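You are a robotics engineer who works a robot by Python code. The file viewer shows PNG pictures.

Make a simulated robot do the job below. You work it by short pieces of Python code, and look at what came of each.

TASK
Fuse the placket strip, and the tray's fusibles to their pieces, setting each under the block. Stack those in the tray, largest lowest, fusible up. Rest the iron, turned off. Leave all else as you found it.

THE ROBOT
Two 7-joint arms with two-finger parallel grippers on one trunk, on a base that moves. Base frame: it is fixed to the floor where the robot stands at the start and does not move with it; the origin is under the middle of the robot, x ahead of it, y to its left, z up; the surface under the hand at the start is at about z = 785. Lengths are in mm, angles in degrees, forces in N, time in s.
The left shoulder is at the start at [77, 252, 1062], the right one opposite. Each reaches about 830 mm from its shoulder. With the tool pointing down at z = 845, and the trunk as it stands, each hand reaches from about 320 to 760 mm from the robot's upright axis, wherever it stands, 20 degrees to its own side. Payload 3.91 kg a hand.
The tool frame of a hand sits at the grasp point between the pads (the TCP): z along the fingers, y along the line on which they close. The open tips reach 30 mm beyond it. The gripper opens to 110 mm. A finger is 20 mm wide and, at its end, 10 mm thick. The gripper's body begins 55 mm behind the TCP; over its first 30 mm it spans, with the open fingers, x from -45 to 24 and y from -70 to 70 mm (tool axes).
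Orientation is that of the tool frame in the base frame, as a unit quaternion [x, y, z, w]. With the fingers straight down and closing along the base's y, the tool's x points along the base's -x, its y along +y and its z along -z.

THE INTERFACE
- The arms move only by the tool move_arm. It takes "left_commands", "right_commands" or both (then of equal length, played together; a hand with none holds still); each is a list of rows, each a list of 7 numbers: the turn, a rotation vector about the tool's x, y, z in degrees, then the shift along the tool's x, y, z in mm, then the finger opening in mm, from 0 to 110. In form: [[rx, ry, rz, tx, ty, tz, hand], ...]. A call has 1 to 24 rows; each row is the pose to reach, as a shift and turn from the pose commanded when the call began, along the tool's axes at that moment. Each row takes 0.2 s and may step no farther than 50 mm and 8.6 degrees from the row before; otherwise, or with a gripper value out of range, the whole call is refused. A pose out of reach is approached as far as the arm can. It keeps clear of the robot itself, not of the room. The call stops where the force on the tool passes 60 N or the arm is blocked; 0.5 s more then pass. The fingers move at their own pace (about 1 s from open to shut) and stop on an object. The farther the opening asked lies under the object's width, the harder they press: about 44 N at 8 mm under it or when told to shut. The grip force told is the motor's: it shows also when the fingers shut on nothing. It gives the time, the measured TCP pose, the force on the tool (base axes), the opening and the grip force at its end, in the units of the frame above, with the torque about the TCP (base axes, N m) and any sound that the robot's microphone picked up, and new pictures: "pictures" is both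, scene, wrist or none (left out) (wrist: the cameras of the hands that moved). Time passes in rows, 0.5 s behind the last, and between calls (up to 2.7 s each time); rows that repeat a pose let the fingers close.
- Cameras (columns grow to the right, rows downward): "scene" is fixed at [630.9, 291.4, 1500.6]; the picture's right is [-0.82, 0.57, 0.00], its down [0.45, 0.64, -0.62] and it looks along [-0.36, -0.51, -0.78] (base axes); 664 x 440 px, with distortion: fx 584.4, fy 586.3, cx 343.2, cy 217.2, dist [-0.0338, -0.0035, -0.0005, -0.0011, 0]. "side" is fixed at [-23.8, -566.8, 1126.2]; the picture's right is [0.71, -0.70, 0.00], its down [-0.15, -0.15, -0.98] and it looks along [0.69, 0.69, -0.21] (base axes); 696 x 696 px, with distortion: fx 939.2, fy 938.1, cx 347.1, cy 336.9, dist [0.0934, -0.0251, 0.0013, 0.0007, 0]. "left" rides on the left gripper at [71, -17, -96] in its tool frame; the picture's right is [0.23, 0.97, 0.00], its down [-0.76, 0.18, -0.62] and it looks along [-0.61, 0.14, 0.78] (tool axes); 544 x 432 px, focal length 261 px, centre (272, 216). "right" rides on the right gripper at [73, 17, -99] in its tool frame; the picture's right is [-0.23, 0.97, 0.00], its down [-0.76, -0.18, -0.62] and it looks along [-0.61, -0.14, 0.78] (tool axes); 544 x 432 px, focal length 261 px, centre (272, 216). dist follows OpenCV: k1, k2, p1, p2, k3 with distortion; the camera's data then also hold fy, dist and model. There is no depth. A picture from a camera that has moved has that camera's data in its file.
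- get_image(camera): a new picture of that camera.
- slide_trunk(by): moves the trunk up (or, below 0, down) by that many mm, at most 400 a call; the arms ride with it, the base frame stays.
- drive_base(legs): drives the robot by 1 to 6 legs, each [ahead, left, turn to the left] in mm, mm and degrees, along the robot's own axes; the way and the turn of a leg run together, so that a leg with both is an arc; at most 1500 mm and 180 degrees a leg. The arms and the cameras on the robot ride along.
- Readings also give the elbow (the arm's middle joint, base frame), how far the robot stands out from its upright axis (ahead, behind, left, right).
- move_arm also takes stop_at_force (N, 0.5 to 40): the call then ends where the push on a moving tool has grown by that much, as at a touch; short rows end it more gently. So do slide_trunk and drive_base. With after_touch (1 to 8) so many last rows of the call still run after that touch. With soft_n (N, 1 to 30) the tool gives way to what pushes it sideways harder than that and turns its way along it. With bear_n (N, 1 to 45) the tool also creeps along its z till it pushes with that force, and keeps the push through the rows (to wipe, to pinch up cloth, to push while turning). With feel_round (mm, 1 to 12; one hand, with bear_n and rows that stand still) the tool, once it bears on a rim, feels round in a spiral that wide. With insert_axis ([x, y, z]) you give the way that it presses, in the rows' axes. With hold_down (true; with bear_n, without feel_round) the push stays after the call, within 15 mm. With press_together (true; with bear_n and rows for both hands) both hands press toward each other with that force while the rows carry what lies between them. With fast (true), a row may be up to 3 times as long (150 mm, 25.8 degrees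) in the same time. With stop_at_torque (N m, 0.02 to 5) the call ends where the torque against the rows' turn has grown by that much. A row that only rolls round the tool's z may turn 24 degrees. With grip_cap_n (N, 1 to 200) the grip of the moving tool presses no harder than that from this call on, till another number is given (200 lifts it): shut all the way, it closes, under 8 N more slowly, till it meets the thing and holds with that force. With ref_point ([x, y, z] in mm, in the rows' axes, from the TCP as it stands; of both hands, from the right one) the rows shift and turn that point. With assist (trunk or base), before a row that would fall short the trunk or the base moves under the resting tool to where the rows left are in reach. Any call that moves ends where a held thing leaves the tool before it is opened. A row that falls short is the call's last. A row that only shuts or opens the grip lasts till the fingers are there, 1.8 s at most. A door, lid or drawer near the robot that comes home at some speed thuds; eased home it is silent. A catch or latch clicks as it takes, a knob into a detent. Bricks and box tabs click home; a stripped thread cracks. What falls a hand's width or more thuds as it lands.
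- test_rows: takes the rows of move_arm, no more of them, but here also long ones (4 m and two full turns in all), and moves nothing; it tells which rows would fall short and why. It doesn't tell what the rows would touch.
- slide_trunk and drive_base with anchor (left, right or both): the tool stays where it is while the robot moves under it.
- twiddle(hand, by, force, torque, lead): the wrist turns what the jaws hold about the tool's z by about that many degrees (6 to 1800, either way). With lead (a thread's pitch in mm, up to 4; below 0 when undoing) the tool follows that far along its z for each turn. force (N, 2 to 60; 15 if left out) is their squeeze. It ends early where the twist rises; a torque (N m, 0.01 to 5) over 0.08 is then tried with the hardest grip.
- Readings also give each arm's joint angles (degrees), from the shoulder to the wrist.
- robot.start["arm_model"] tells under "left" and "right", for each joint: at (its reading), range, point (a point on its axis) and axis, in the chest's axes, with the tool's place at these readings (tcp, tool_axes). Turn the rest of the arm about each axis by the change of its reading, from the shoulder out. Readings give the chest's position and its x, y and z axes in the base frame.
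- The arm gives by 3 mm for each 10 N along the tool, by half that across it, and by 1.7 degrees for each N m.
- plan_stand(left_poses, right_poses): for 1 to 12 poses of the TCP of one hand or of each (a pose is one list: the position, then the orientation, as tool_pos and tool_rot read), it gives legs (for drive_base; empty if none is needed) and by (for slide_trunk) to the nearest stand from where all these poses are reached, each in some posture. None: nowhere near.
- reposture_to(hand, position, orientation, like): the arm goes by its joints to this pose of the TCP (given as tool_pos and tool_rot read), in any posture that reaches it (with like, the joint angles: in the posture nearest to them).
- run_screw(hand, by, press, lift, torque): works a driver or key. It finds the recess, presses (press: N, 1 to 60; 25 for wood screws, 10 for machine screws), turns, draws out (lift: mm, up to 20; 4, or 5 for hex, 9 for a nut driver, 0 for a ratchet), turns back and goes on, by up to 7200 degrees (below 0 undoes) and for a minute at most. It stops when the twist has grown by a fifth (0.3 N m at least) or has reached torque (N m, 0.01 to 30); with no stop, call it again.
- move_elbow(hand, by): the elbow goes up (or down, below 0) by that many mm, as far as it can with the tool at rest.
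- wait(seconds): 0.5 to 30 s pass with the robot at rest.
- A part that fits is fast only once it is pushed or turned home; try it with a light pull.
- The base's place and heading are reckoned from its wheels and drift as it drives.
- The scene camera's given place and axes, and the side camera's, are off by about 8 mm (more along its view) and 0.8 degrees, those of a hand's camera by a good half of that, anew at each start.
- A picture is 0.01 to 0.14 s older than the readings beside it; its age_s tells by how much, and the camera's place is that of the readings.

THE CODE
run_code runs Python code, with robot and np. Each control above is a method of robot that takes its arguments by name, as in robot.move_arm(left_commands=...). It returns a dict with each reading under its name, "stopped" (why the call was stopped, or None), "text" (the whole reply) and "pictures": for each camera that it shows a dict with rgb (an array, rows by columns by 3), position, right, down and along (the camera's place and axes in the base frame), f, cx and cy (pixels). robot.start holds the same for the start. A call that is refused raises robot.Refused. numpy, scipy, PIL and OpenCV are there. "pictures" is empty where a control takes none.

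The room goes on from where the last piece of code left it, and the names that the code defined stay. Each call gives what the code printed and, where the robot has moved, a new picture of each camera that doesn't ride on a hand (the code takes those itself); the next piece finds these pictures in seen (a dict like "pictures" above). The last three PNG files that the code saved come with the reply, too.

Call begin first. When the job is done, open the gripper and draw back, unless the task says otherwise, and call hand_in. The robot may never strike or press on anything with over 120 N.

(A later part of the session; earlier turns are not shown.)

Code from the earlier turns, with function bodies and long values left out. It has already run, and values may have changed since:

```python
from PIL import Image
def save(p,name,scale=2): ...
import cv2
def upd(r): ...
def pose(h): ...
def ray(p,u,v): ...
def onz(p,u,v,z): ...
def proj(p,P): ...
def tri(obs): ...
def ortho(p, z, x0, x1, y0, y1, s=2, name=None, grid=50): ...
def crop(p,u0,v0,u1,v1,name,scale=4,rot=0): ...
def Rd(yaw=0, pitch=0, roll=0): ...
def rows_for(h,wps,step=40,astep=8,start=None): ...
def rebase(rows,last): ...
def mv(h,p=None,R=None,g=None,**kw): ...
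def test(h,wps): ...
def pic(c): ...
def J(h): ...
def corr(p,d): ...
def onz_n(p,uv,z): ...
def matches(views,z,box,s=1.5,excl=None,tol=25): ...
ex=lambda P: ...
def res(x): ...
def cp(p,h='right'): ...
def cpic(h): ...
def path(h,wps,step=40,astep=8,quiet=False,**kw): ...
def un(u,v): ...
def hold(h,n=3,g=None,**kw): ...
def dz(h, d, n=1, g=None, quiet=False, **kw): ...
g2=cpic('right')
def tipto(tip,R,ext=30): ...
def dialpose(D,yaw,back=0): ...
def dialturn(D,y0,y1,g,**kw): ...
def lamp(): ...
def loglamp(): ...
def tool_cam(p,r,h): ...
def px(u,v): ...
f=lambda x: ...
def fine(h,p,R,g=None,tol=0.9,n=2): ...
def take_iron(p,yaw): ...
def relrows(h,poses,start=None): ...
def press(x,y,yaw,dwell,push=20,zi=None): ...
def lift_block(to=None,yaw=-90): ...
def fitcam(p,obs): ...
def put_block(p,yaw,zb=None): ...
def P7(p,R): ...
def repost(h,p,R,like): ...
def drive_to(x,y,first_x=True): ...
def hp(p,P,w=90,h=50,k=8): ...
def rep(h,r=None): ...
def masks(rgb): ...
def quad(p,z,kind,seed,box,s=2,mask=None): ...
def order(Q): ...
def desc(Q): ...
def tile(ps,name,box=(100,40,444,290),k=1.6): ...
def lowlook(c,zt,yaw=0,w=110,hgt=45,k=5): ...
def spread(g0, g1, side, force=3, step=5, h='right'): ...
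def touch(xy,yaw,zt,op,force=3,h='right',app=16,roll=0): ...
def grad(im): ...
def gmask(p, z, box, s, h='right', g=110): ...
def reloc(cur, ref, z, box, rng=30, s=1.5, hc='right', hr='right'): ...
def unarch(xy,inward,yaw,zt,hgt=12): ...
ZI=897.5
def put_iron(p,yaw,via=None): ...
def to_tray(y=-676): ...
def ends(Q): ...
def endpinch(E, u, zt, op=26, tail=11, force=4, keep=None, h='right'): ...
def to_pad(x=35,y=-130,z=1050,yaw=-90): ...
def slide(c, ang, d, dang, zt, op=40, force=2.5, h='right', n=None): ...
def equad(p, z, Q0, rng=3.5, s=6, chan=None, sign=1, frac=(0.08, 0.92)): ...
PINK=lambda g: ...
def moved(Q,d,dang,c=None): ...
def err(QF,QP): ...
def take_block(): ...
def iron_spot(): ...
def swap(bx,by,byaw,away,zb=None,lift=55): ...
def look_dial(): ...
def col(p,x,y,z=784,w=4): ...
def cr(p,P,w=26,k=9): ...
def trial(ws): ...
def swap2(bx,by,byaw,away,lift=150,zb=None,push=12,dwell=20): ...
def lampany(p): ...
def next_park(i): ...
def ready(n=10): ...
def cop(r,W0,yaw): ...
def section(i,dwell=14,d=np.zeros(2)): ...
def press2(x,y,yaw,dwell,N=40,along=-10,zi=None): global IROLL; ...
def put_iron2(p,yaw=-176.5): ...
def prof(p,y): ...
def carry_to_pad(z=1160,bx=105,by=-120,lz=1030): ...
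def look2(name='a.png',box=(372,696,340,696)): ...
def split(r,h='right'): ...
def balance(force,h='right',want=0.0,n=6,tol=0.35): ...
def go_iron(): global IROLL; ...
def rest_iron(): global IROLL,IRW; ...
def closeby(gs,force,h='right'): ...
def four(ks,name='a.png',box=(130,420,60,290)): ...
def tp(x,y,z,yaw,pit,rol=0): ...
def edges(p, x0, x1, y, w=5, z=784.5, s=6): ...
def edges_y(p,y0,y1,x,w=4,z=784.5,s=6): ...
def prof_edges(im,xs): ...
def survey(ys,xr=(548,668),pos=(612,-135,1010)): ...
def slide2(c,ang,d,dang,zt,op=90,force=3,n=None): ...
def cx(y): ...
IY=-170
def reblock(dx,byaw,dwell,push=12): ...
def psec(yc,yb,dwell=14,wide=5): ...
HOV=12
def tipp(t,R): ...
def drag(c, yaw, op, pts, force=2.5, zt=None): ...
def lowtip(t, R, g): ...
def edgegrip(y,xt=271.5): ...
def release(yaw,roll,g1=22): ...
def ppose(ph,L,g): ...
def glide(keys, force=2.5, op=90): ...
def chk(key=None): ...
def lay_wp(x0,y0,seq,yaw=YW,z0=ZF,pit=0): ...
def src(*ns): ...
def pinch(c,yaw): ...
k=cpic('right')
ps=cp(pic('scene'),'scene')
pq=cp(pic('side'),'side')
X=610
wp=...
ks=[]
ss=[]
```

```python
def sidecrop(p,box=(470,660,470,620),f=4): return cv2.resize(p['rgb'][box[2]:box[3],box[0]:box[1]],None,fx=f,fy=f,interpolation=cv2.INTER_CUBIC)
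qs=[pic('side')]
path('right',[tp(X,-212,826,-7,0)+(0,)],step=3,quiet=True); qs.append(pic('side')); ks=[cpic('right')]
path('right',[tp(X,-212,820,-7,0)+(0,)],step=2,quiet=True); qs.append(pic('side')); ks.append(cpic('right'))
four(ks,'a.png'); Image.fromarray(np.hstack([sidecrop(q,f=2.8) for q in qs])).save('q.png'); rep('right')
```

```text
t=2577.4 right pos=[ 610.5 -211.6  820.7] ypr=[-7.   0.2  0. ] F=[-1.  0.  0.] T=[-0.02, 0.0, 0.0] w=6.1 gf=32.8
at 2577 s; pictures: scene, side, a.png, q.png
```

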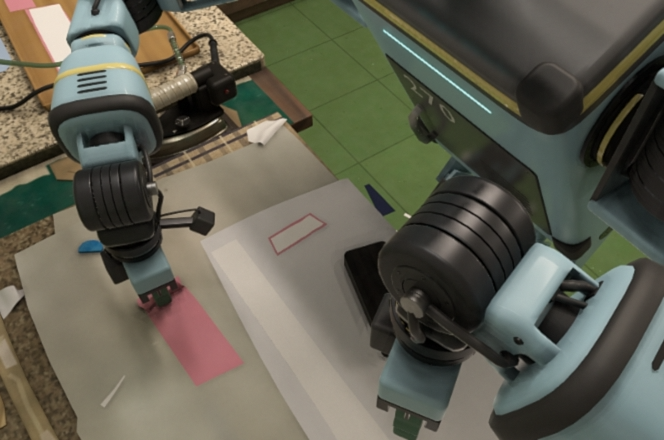

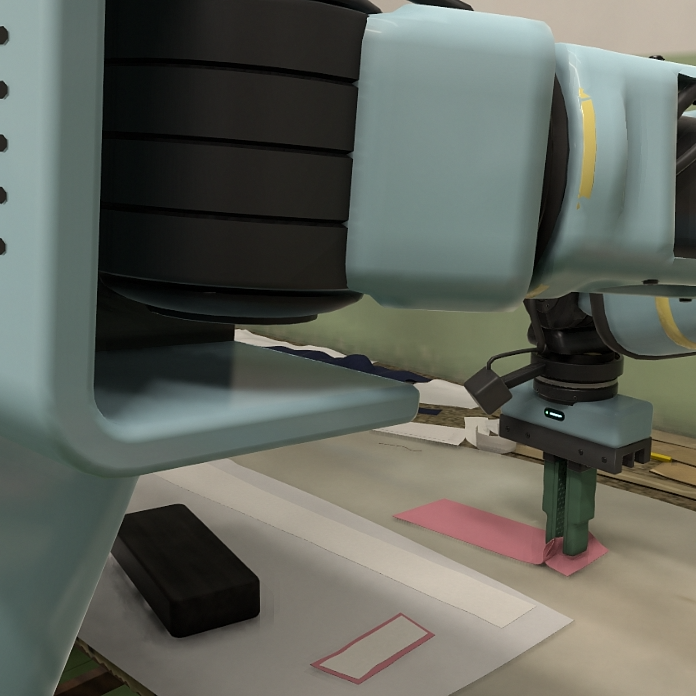

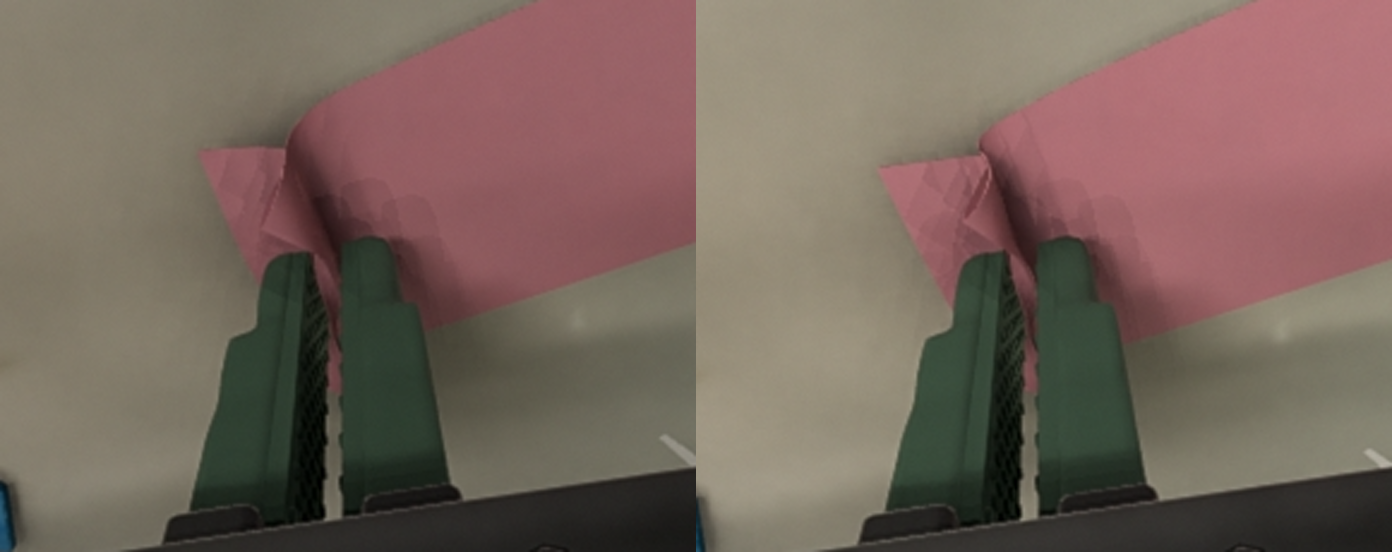

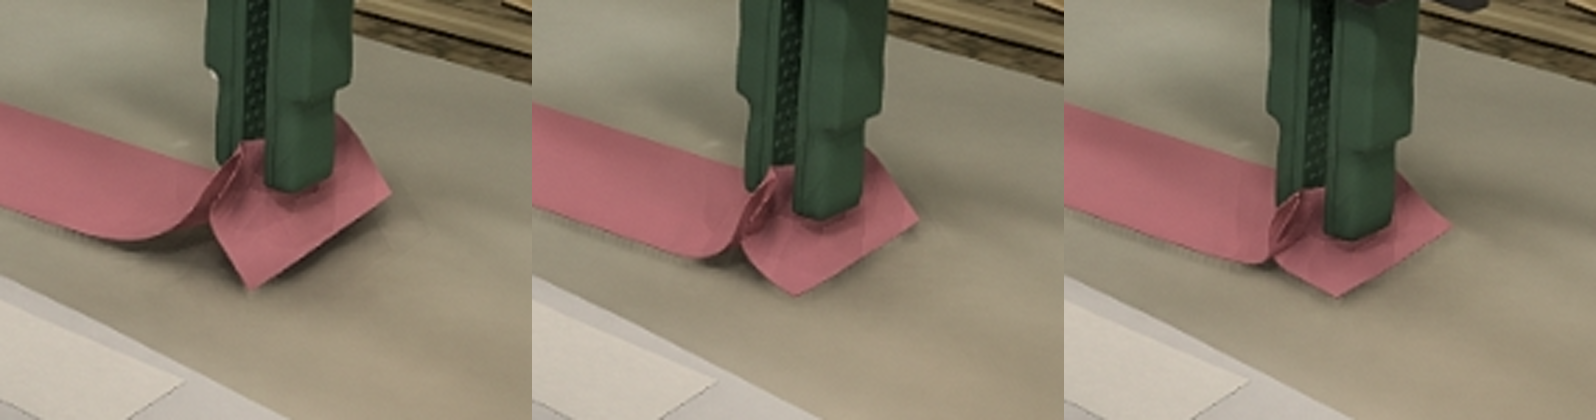

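```python
dz('right',-(pose('right')[0][2]-817.5),2,quiet=True)
upd(robot.move_arm(right_commands=[[0,0,0,0,0,0,0]]*4,bear_n=4)); rep('right'); qs=[pic('side')]
spread(6,22,-1,force=4,step=4); qs.append(pic('side')); ks=[cpic('right')]
spread(22,40,-1,force=4,step=4); qs.append(pic('side')); ks.append(cpic('right'))
four(ks,'a.png'); Image.fromarray(np.hstack([sidecrop(q,(490,680,470,620),f=2.8) for q in qs])).save('q.png')
```

```text
t=2579.0 right pos=[ 611.4 -212.2  816.3] ypr=[-7.   0.4 -0.1] F=[ 0.  -0.5  3.5] T=[-0.03, -0.01, -0.01] w=6.1 gf=33.9
t=2580.4 right pos=[ 609.5 -219.3  815.9] ypr=[-7.   0.1  0. ] F=[0.8 1.  3.1] T=[0.04, 0.0, 0.0] w=21.8 gf=0.1
t=2581.8 right pos=[ 608.8 -228.9  816.2] ypr=[-6.9 -0.   0.1] F=[-0.8  2.5  3.9] T=[0.0, 0.01, -0.02] w=40.2 gf=0.0
at 2582 s; pictures: scene, side, a.png, q.png
```

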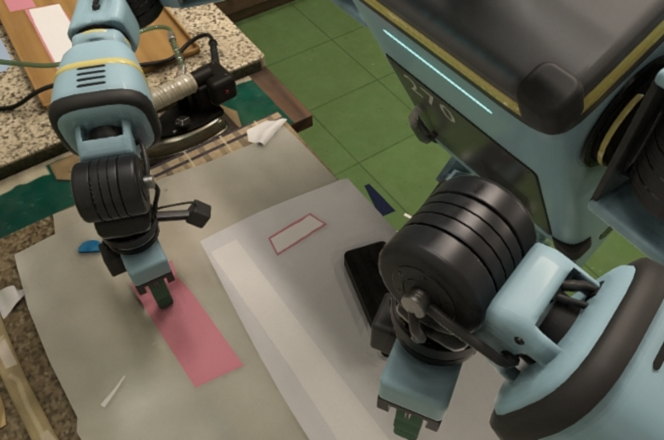

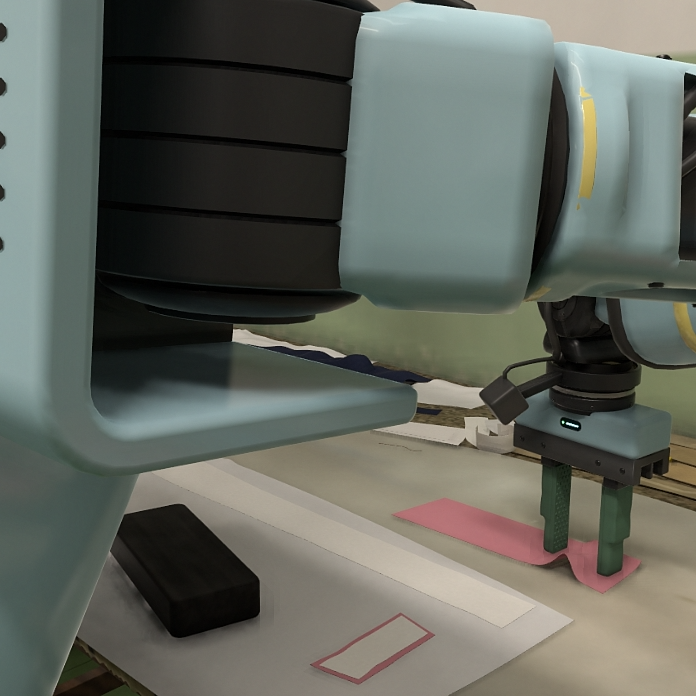

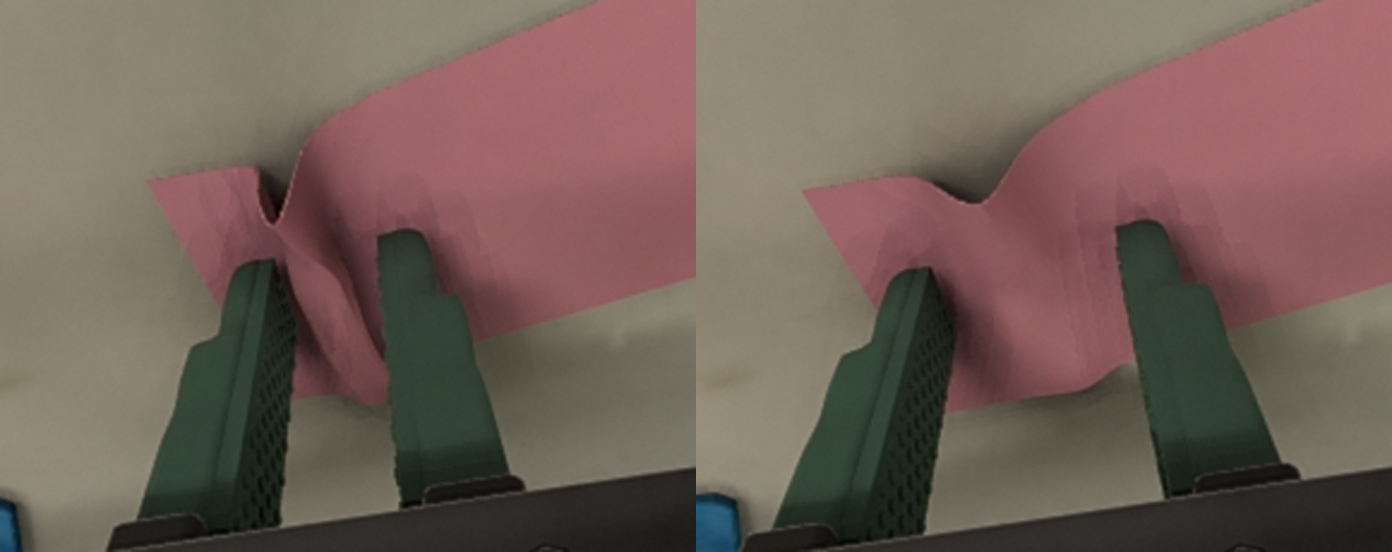

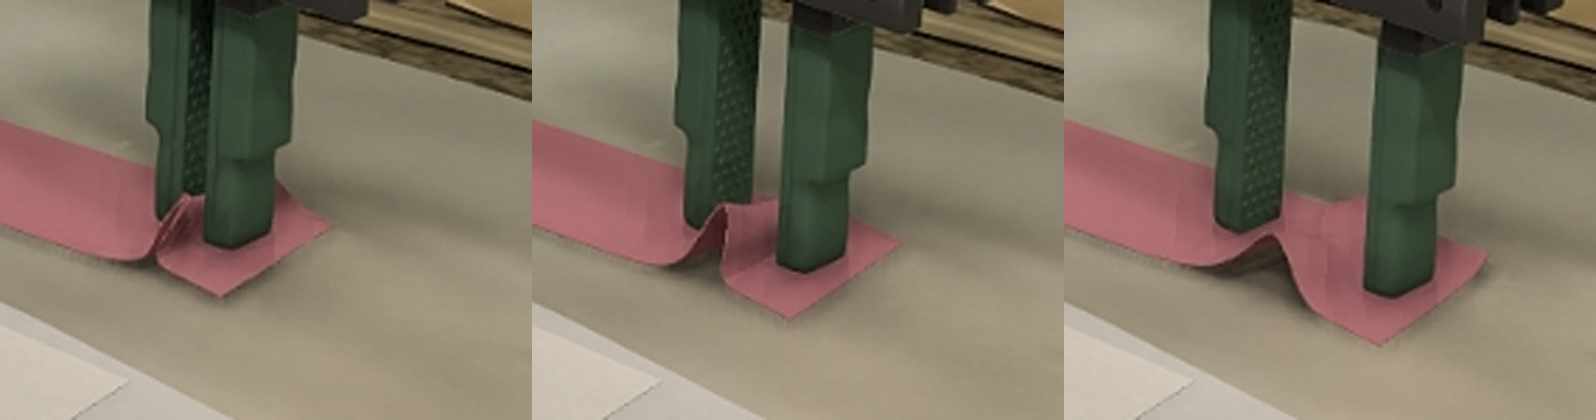

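```python
spread(40,43,-1,force=3,step=3)
dz('right',4,2,quiet=True); dz('right',40,3,quiet=True); q1=pic('side')
mv('right',[612,-175,1000],Rd(0),110,quiet=True); k=cpic('right'); q2=pic('side')
ortho(k,784.5,520,700,-320,-20,s=3.6,name='a.png'); Image.fromarray(np.hstack([sidecrop(q,(490,680,470,620),f=3.6) for q in [q1,q2]])).save('q.png')
```

```text
t=2582.4 right pos=[ 609.4 -229.9  816.7] ypr=[-6.7  0.1  0.1] F=[-0.4  1.4  2.5] T=[0.03, 0.0, 0.02] w=43.0 gf=0.1
at 2585 s; pictures: scene, side, a.png, q.png
```

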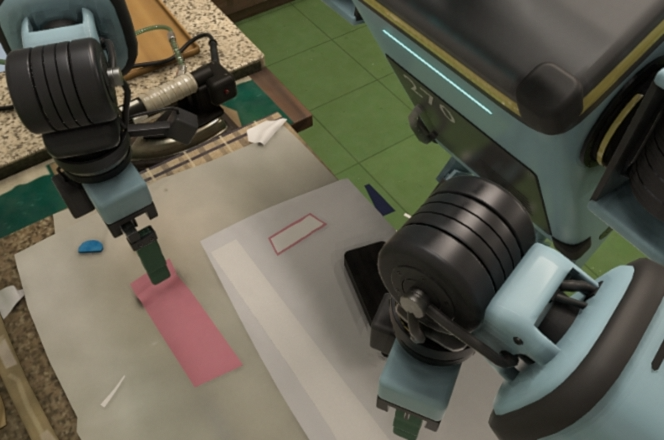

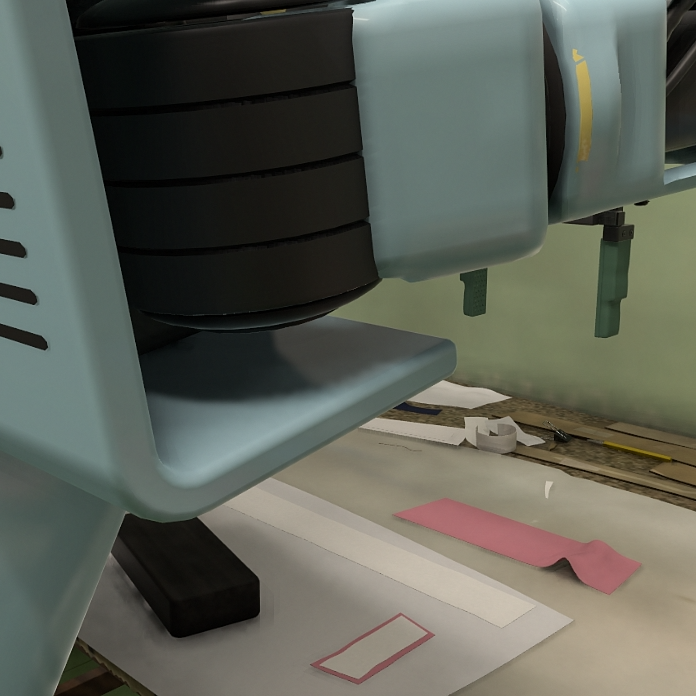

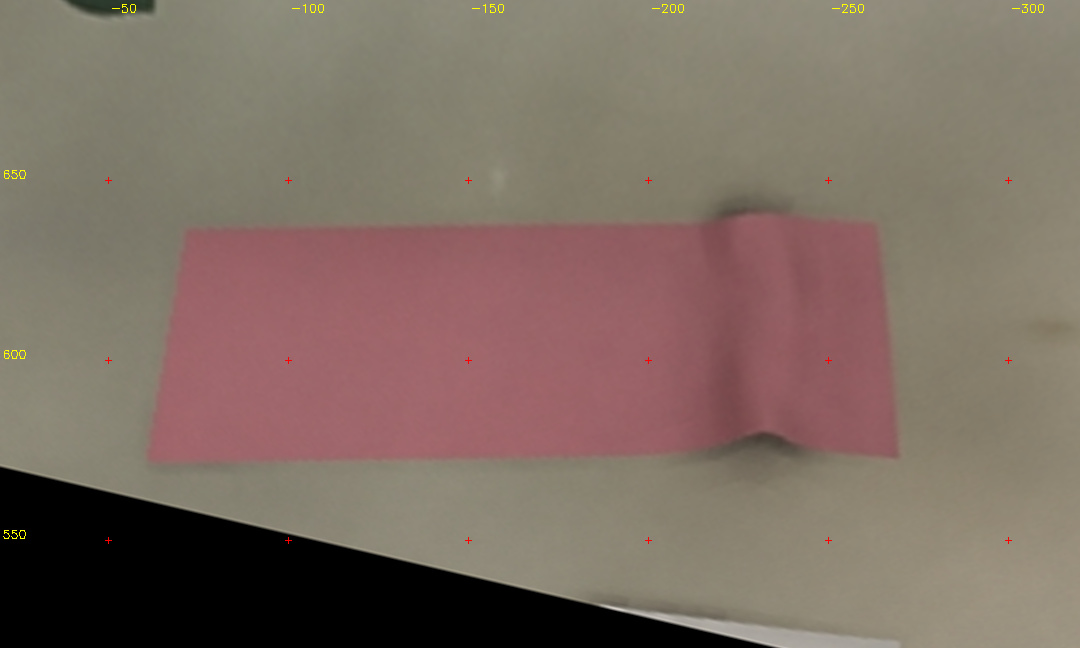

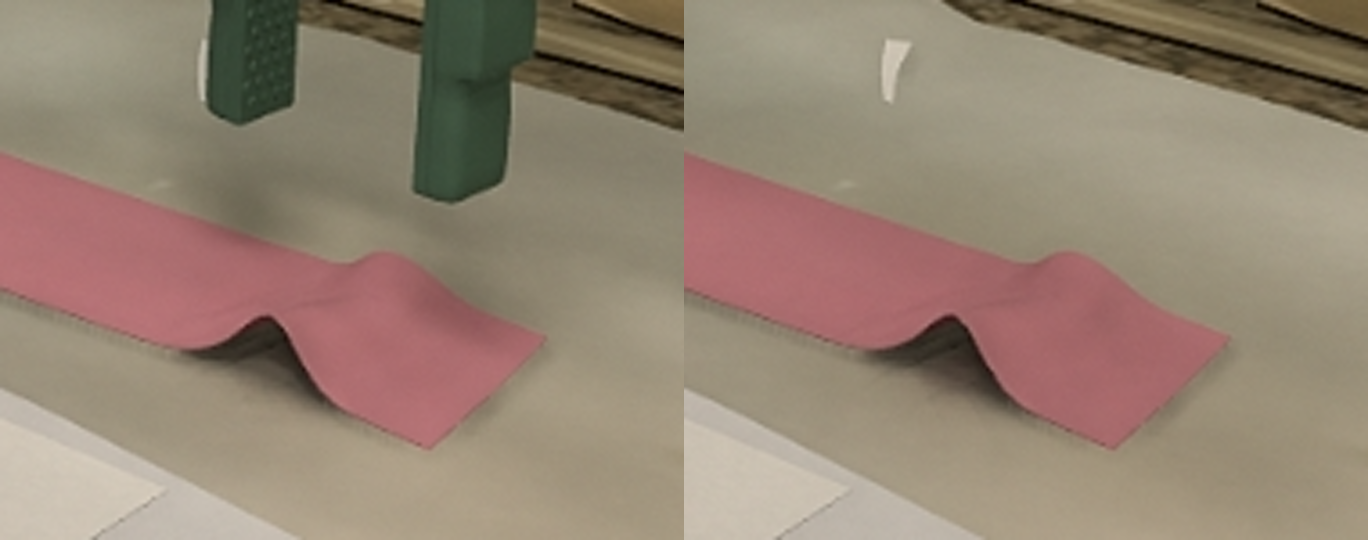

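```python
c_=press2.__code__; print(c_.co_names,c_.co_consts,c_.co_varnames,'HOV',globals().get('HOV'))
import dis
print([ (i.opname,i.argrepr) for i in dis.get_instructions(press2) if i.opname in('LOAD_GLOBAL','LOAD_CONST','LOAD_FAST','STORE_FAST','BINARY_OP','KW_NAMES','LOAD_FAST_LOAD_FAST','LOAD_DEREF','COMPARE_OP','LOAD_SMALL_INT','LOAD_FAST_BORROW','LOAD_FAST_BORROW_LOAD_FAST_BORROW')].__len__())
print(' '.join(i.argrepr for i in dis.get_instructions(press2) if i.argrepr and not i.opname.startswith('JUMP')))
drive_to(106,-105)
mv('right',[520,-270,950],Rd(-90),58,quiet=True); k=cpic('right'); res=reloc(k,g2,782,(440,535,-262,-180)); print(res); save(k,'r.png',1.6)
```

```text
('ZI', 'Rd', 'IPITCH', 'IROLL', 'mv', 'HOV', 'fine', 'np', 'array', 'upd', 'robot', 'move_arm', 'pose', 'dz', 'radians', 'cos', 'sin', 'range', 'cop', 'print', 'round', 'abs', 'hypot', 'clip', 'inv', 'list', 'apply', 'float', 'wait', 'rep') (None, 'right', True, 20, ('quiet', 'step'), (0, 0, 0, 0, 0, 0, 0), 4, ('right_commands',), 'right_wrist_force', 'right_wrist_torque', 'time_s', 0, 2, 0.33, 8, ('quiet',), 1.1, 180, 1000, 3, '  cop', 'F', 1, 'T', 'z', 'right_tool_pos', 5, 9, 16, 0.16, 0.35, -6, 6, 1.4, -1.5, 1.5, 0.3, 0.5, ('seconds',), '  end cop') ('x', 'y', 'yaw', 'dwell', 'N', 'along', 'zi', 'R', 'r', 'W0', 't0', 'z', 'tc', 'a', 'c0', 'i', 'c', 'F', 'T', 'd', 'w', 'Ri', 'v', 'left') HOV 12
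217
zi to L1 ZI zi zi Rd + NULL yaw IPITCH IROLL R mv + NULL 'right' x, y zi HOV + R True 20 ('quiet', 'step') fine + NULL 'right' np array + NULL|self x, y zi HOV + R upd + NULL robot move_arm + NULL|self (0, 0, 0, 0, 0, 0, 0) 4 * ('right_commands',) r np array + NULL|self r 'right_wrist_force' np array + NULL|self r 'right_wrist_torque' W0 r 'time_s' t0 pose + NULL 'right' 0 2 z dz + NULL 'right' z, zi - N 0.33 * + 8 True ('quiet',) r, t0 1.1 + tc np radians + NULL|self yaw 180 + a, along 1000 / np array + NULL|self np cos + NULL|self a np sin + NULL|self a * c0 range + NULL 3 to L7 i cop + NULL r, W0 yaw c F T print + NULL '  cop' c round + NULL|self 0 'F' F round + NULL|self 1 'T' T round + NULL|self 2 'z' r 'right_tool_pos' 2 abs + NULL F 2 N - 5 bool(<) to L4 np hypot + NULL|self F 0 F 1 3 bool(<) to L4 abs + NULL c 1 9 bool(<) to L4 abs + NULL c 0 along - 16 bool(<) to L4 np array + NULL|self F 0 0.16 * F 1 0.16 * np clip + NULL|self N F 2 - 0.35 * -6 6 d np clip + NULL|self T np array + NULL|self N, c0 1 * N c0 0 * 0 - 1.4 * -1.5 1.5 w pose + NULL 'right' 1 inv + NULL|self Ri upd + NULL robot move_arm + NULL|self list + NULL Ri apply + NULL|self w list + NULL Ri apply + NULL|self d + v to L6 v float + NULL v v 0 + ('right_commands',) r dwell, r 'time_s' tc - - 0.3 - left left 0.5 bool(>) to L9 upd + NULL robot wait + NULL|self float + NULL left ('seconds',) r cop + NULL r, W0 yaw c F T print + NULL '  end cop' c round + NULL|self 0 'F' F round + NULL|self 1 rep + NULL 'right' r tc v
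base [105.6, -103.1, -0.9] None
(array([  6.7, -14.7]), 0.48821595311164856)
at 2589 s; pictures: scene, side, r.png
```

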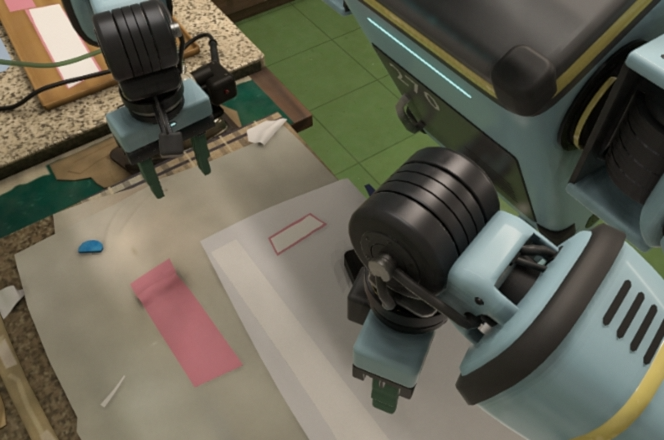

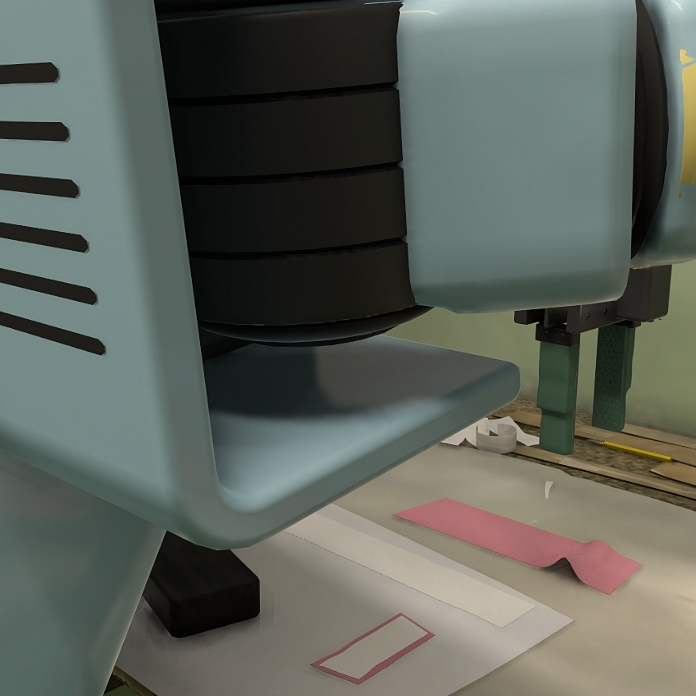

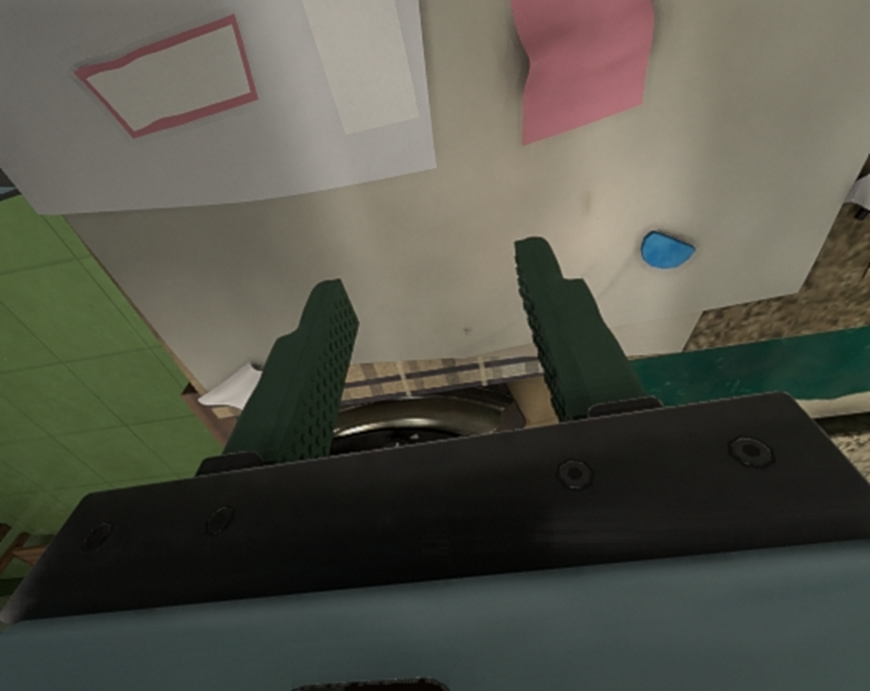

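```python
OFF=res[0]; ortho(k,784.5,330,700,-420,-150,s=2.5,name='a.png')
c=iron_spot()
mv('right',[540,-330,1000],Rd(-90),58,quiet=True); mv('right',[c[0]+30,c[1]+60,1000],Rd(-140),58,quiet=True); mv('right',[c[0],c[1],960],Rd(-176.5),58,quiet=True)
k=cpic('right'); save(k,'r.png',1.6); ortho(k,865,c[0]-120,c[0]+130,c[1]-80,c[1]+80,s=3,name='b.png',grid=25); print(c)
```

```text
[ 425.6 -536.3  847.5]
at 2594 s; pictures: scene, side, a.png, r.png, b.png
```

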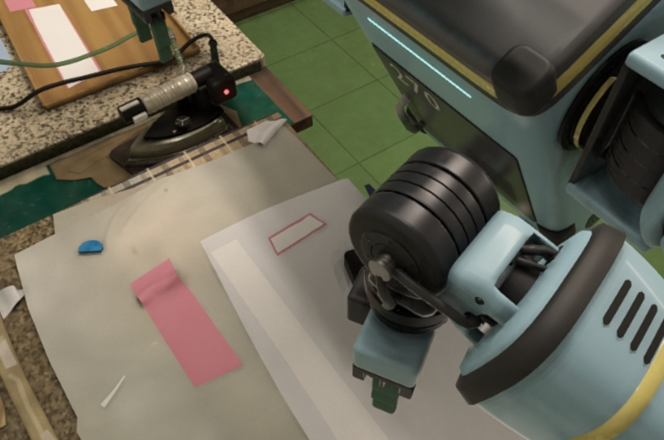

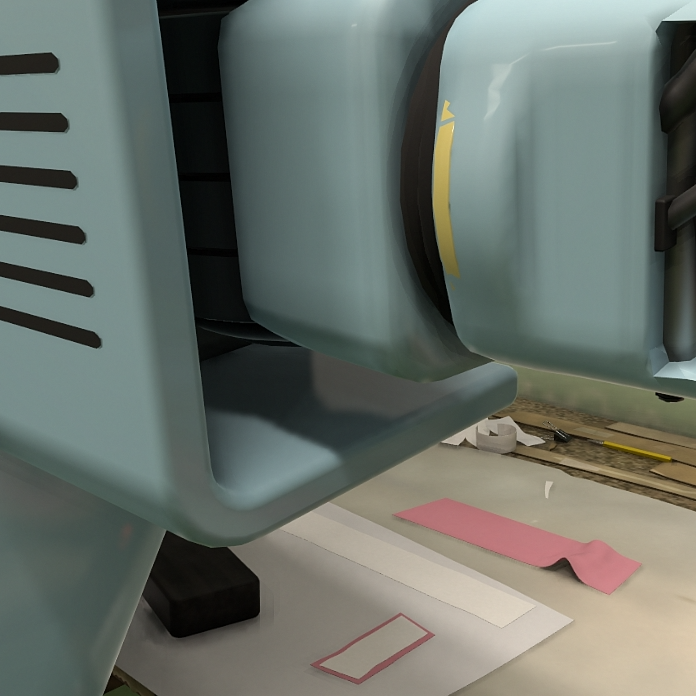

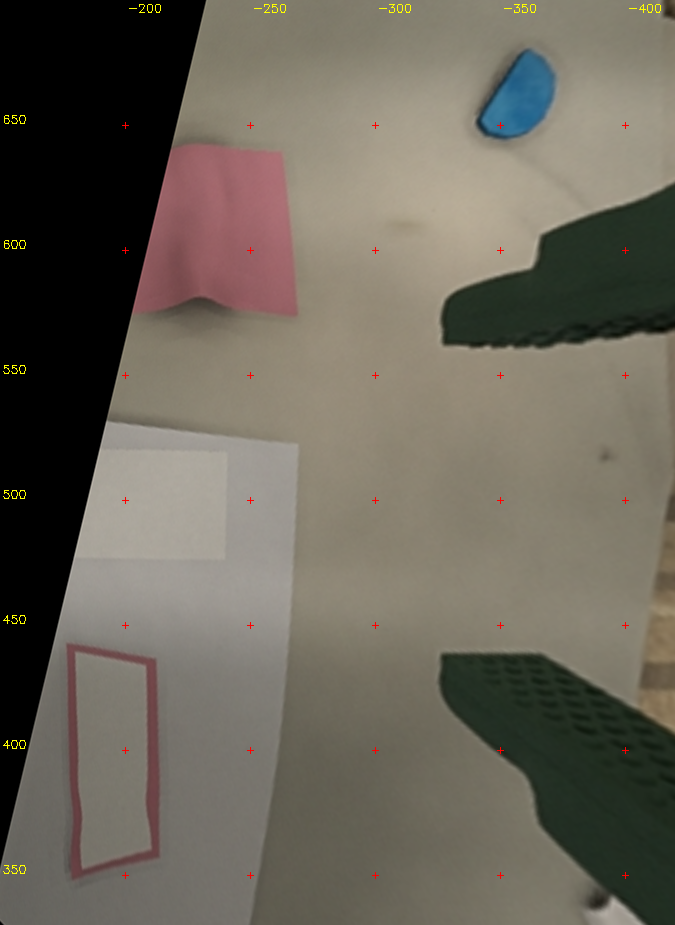

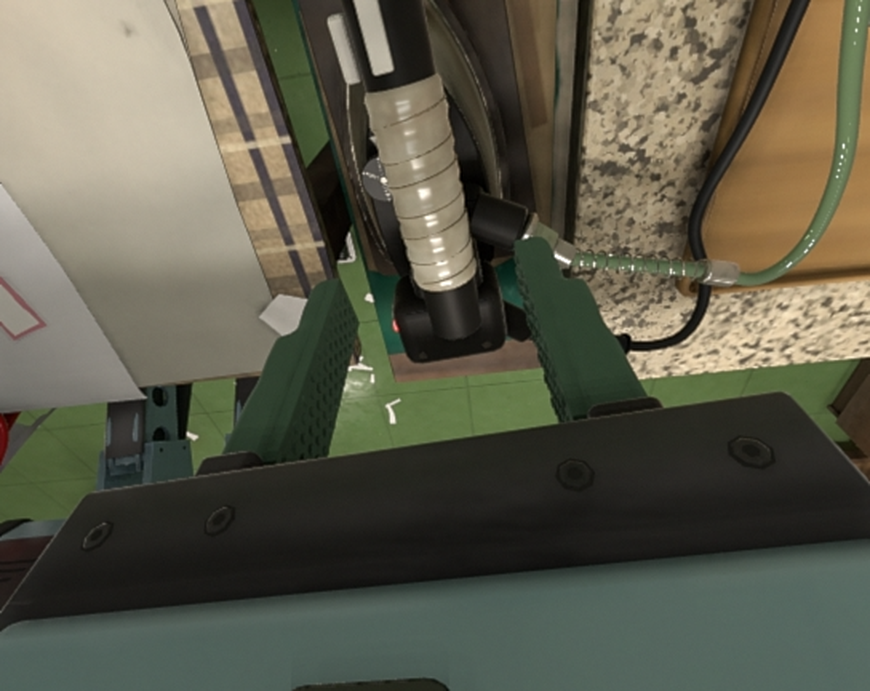

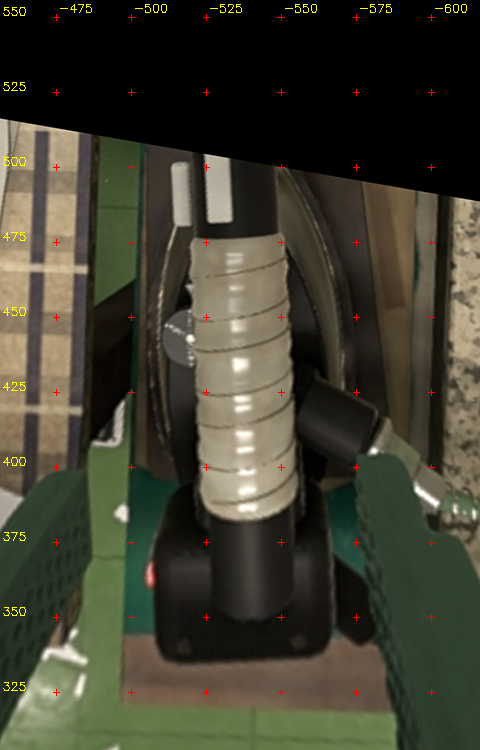

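```python
IROLL=-0.3
ok=take_iron(c,-176.5)
if ok: ok=not path('right',[([c[0],c[1],1010],Rd(-176.5)),([540,-400,1020],Rd(-170))],step=25,astep=5,quiet=True)['bad']
assert ok
def preiron(x,y,yaw,dw=5):
    global HOV
    assert not mv('right',[x,y,1020],Rd(yaw),step=20,quiet=True)['bad']
    assert not mv('right',[x,y,ZI+45],Rd(yaw),step=25,quiet=True)['bad']
    HOV=22
    try: tc=press2(x,y,yaw,dw,N=30,zi=ZI)
    finally:
        HOV=12; dz('right',12,2,quiet=True); dz('right',110,4,quiet=True)
    print('contact',tc)
preiron(617,-228,IY)
q=pic('side'); ps=pic('scene')
mv('right',[540,-400,1020],Rd(-174),step=25,astep=5,quiet=True); q2=pic('side')
ortho(cp(pic('scene'),'scene'),784.5,500,720,-320,0,s=3,name='a.png'); Image.fromarray(np.hstack([sidecrop(q_,(490,680,470,620),f=3.6) for q_ in [q,q2]])).save('q.png')
```

```text
t=2598.8 right pos=[ 425.4 -536.9  846.2] ypr=[-176.6    0.1   -0. ] F=[ 0.6 -0.6  0.2] T=[0.03, 0.0, 0.03] w=57.8 gf=0.1
t=2599.8 right pos=[ 425.1 -536.1  847.4] ypr=[-176.6    0.1   -0. ] F=[-0.3  2.8 -0.7] T=[0.04, -0.07, 0.0] w=31.3 gf=44.3
t=2602.1 right pos=[ 426.6 -536.5  946.2] ypr=[-176.1   -0.    -0.1] F=[  0.6   1.  -21. ] T=[0.05, -0.24, 0.19] w=31.2 gf=43.5
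  cop [-42.   7.] F [ 4.2  0.3 19. ] T [0.  0.3 0.1] z 896.1
  cop [-28.   8.] F [ 2.1 -1.  23.6] T [-0.   0.5  0. ] z 895.9
  cop [-9. 14.] F [ 0.6 -3.  30.1] T [0.  0.3 0. ] z 897.3
  end cop [-13.   7.] F [ 1.5 -0.5 28.7]
t=2618.0 right pos=[ 619.8 -227.5  897.3] ypr=[-170.1    0.4   -1.1] F=[1.5 0.5 8.1] T=[0.08, 0.18, 0.0] w=31.2 gf=44.3
contact 2613.2999999999997
at 2623 s; pictures: scene, side, a.png, q.png
```

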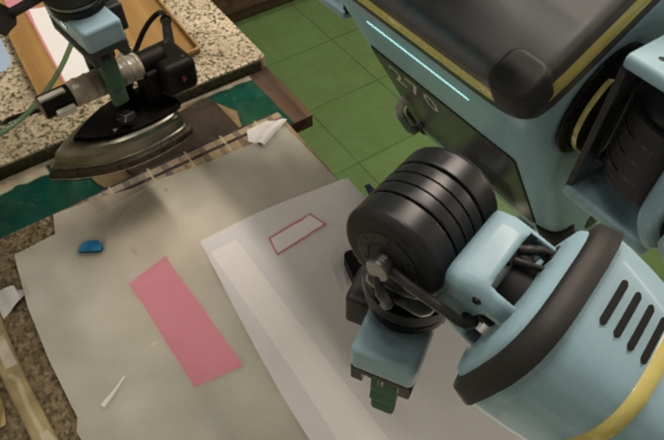

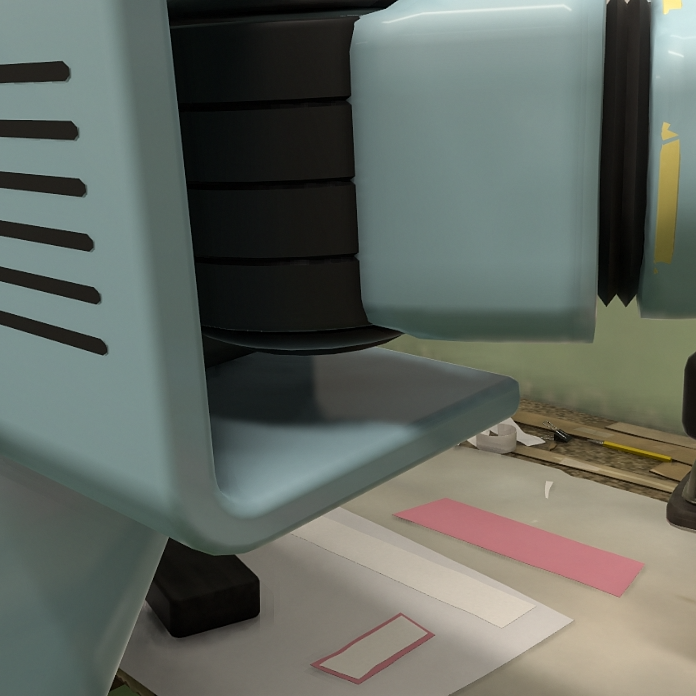

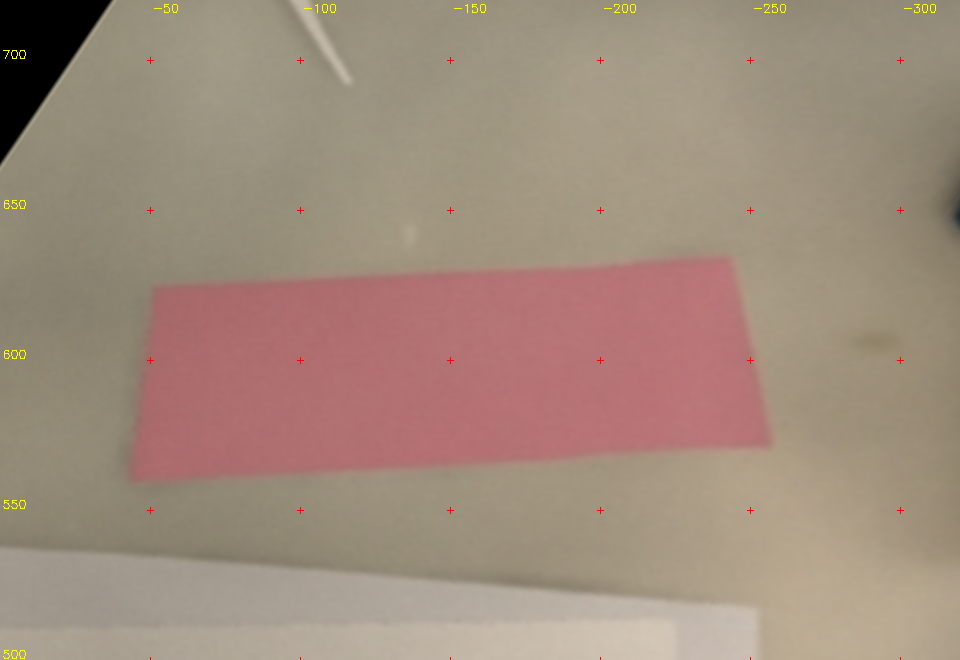

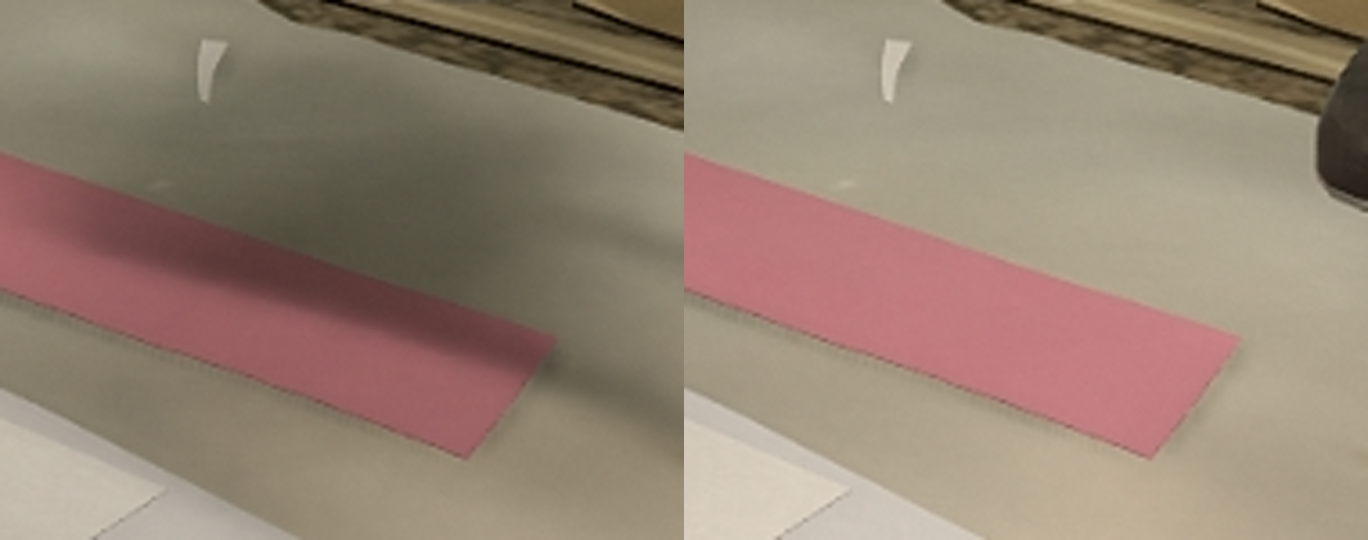

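```python
rest_iron()
path('right',[([430,-520,1000],Rd(-176.5),58),([500,-400,1010],Rd(-130),58),([560,-280,1010],Rd(-60),90),([612,-175,1000],Rd(0),110)],quiet=True)
k=cpic('right'); ortho(k,784.5,520,700,-320,-20,s=3.6,name='a.png'); QP2=quad(k,784.5,'pink',(605,-170),(545,680,-310,-30)); print(QP2,desc(QP2)); QP2w=QP2-OFF
save(pic('scene'),'s.png',1.5)
to_tray(-760)
mv('right',[410,-1050,1000],Rd(0),110,quiet=True); k=cpic('right'); ortho(k,758,330,600,-1240,-940,s=3,name='b.png')
QF=quad(k,758,'white',(385,-1080),(335,425,-1215,-950)); print(QF,desc(QF))
```

```text
t=2630.9 right pos=[ 427.4 -536.9  850.1] ypr=[-176.3    0.4   -0.6] F=[ 5.6 -1.8 -4.1] T=[-0.06, 0.37, 0.07] w=31.2 gf=43.2
t=2633.2 right pos=[ 427.1 -536.6  850. ] ypr=[-176.6   -0.    -0.2] F=[ 0.1  1.1 -0.1] T=[-0.02, -0.02, 0.01] w=58.1 gf=0.1
[ 420.7 -522.2]
[[ 571.5  -61.4]
 [ 575.8 -278. ]
 [ 638.2 -266.6]
 [ 636.4  -72.7]] {'c': array([ 605.5, -169.7], dtype=float32), 'ang': -89.14, 'L': 216.6, 'l': 193.9, 'W': 63.6}
base [-64.7, -760.5, -1.0] None
[[  357.8  -976.4]
 [  345.8 -1187.2]
 [  402.2 -1180.2]
 [  413.2  -990. ]] {'c': array([  379.7, -1083.5], dtype=float32), 'ang': -93.29, 'L': 211.1, 'l': 190.5, 'W': 56.0}
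at 2651 s; pictures: scene, side, a.png, s.png, b.png
```

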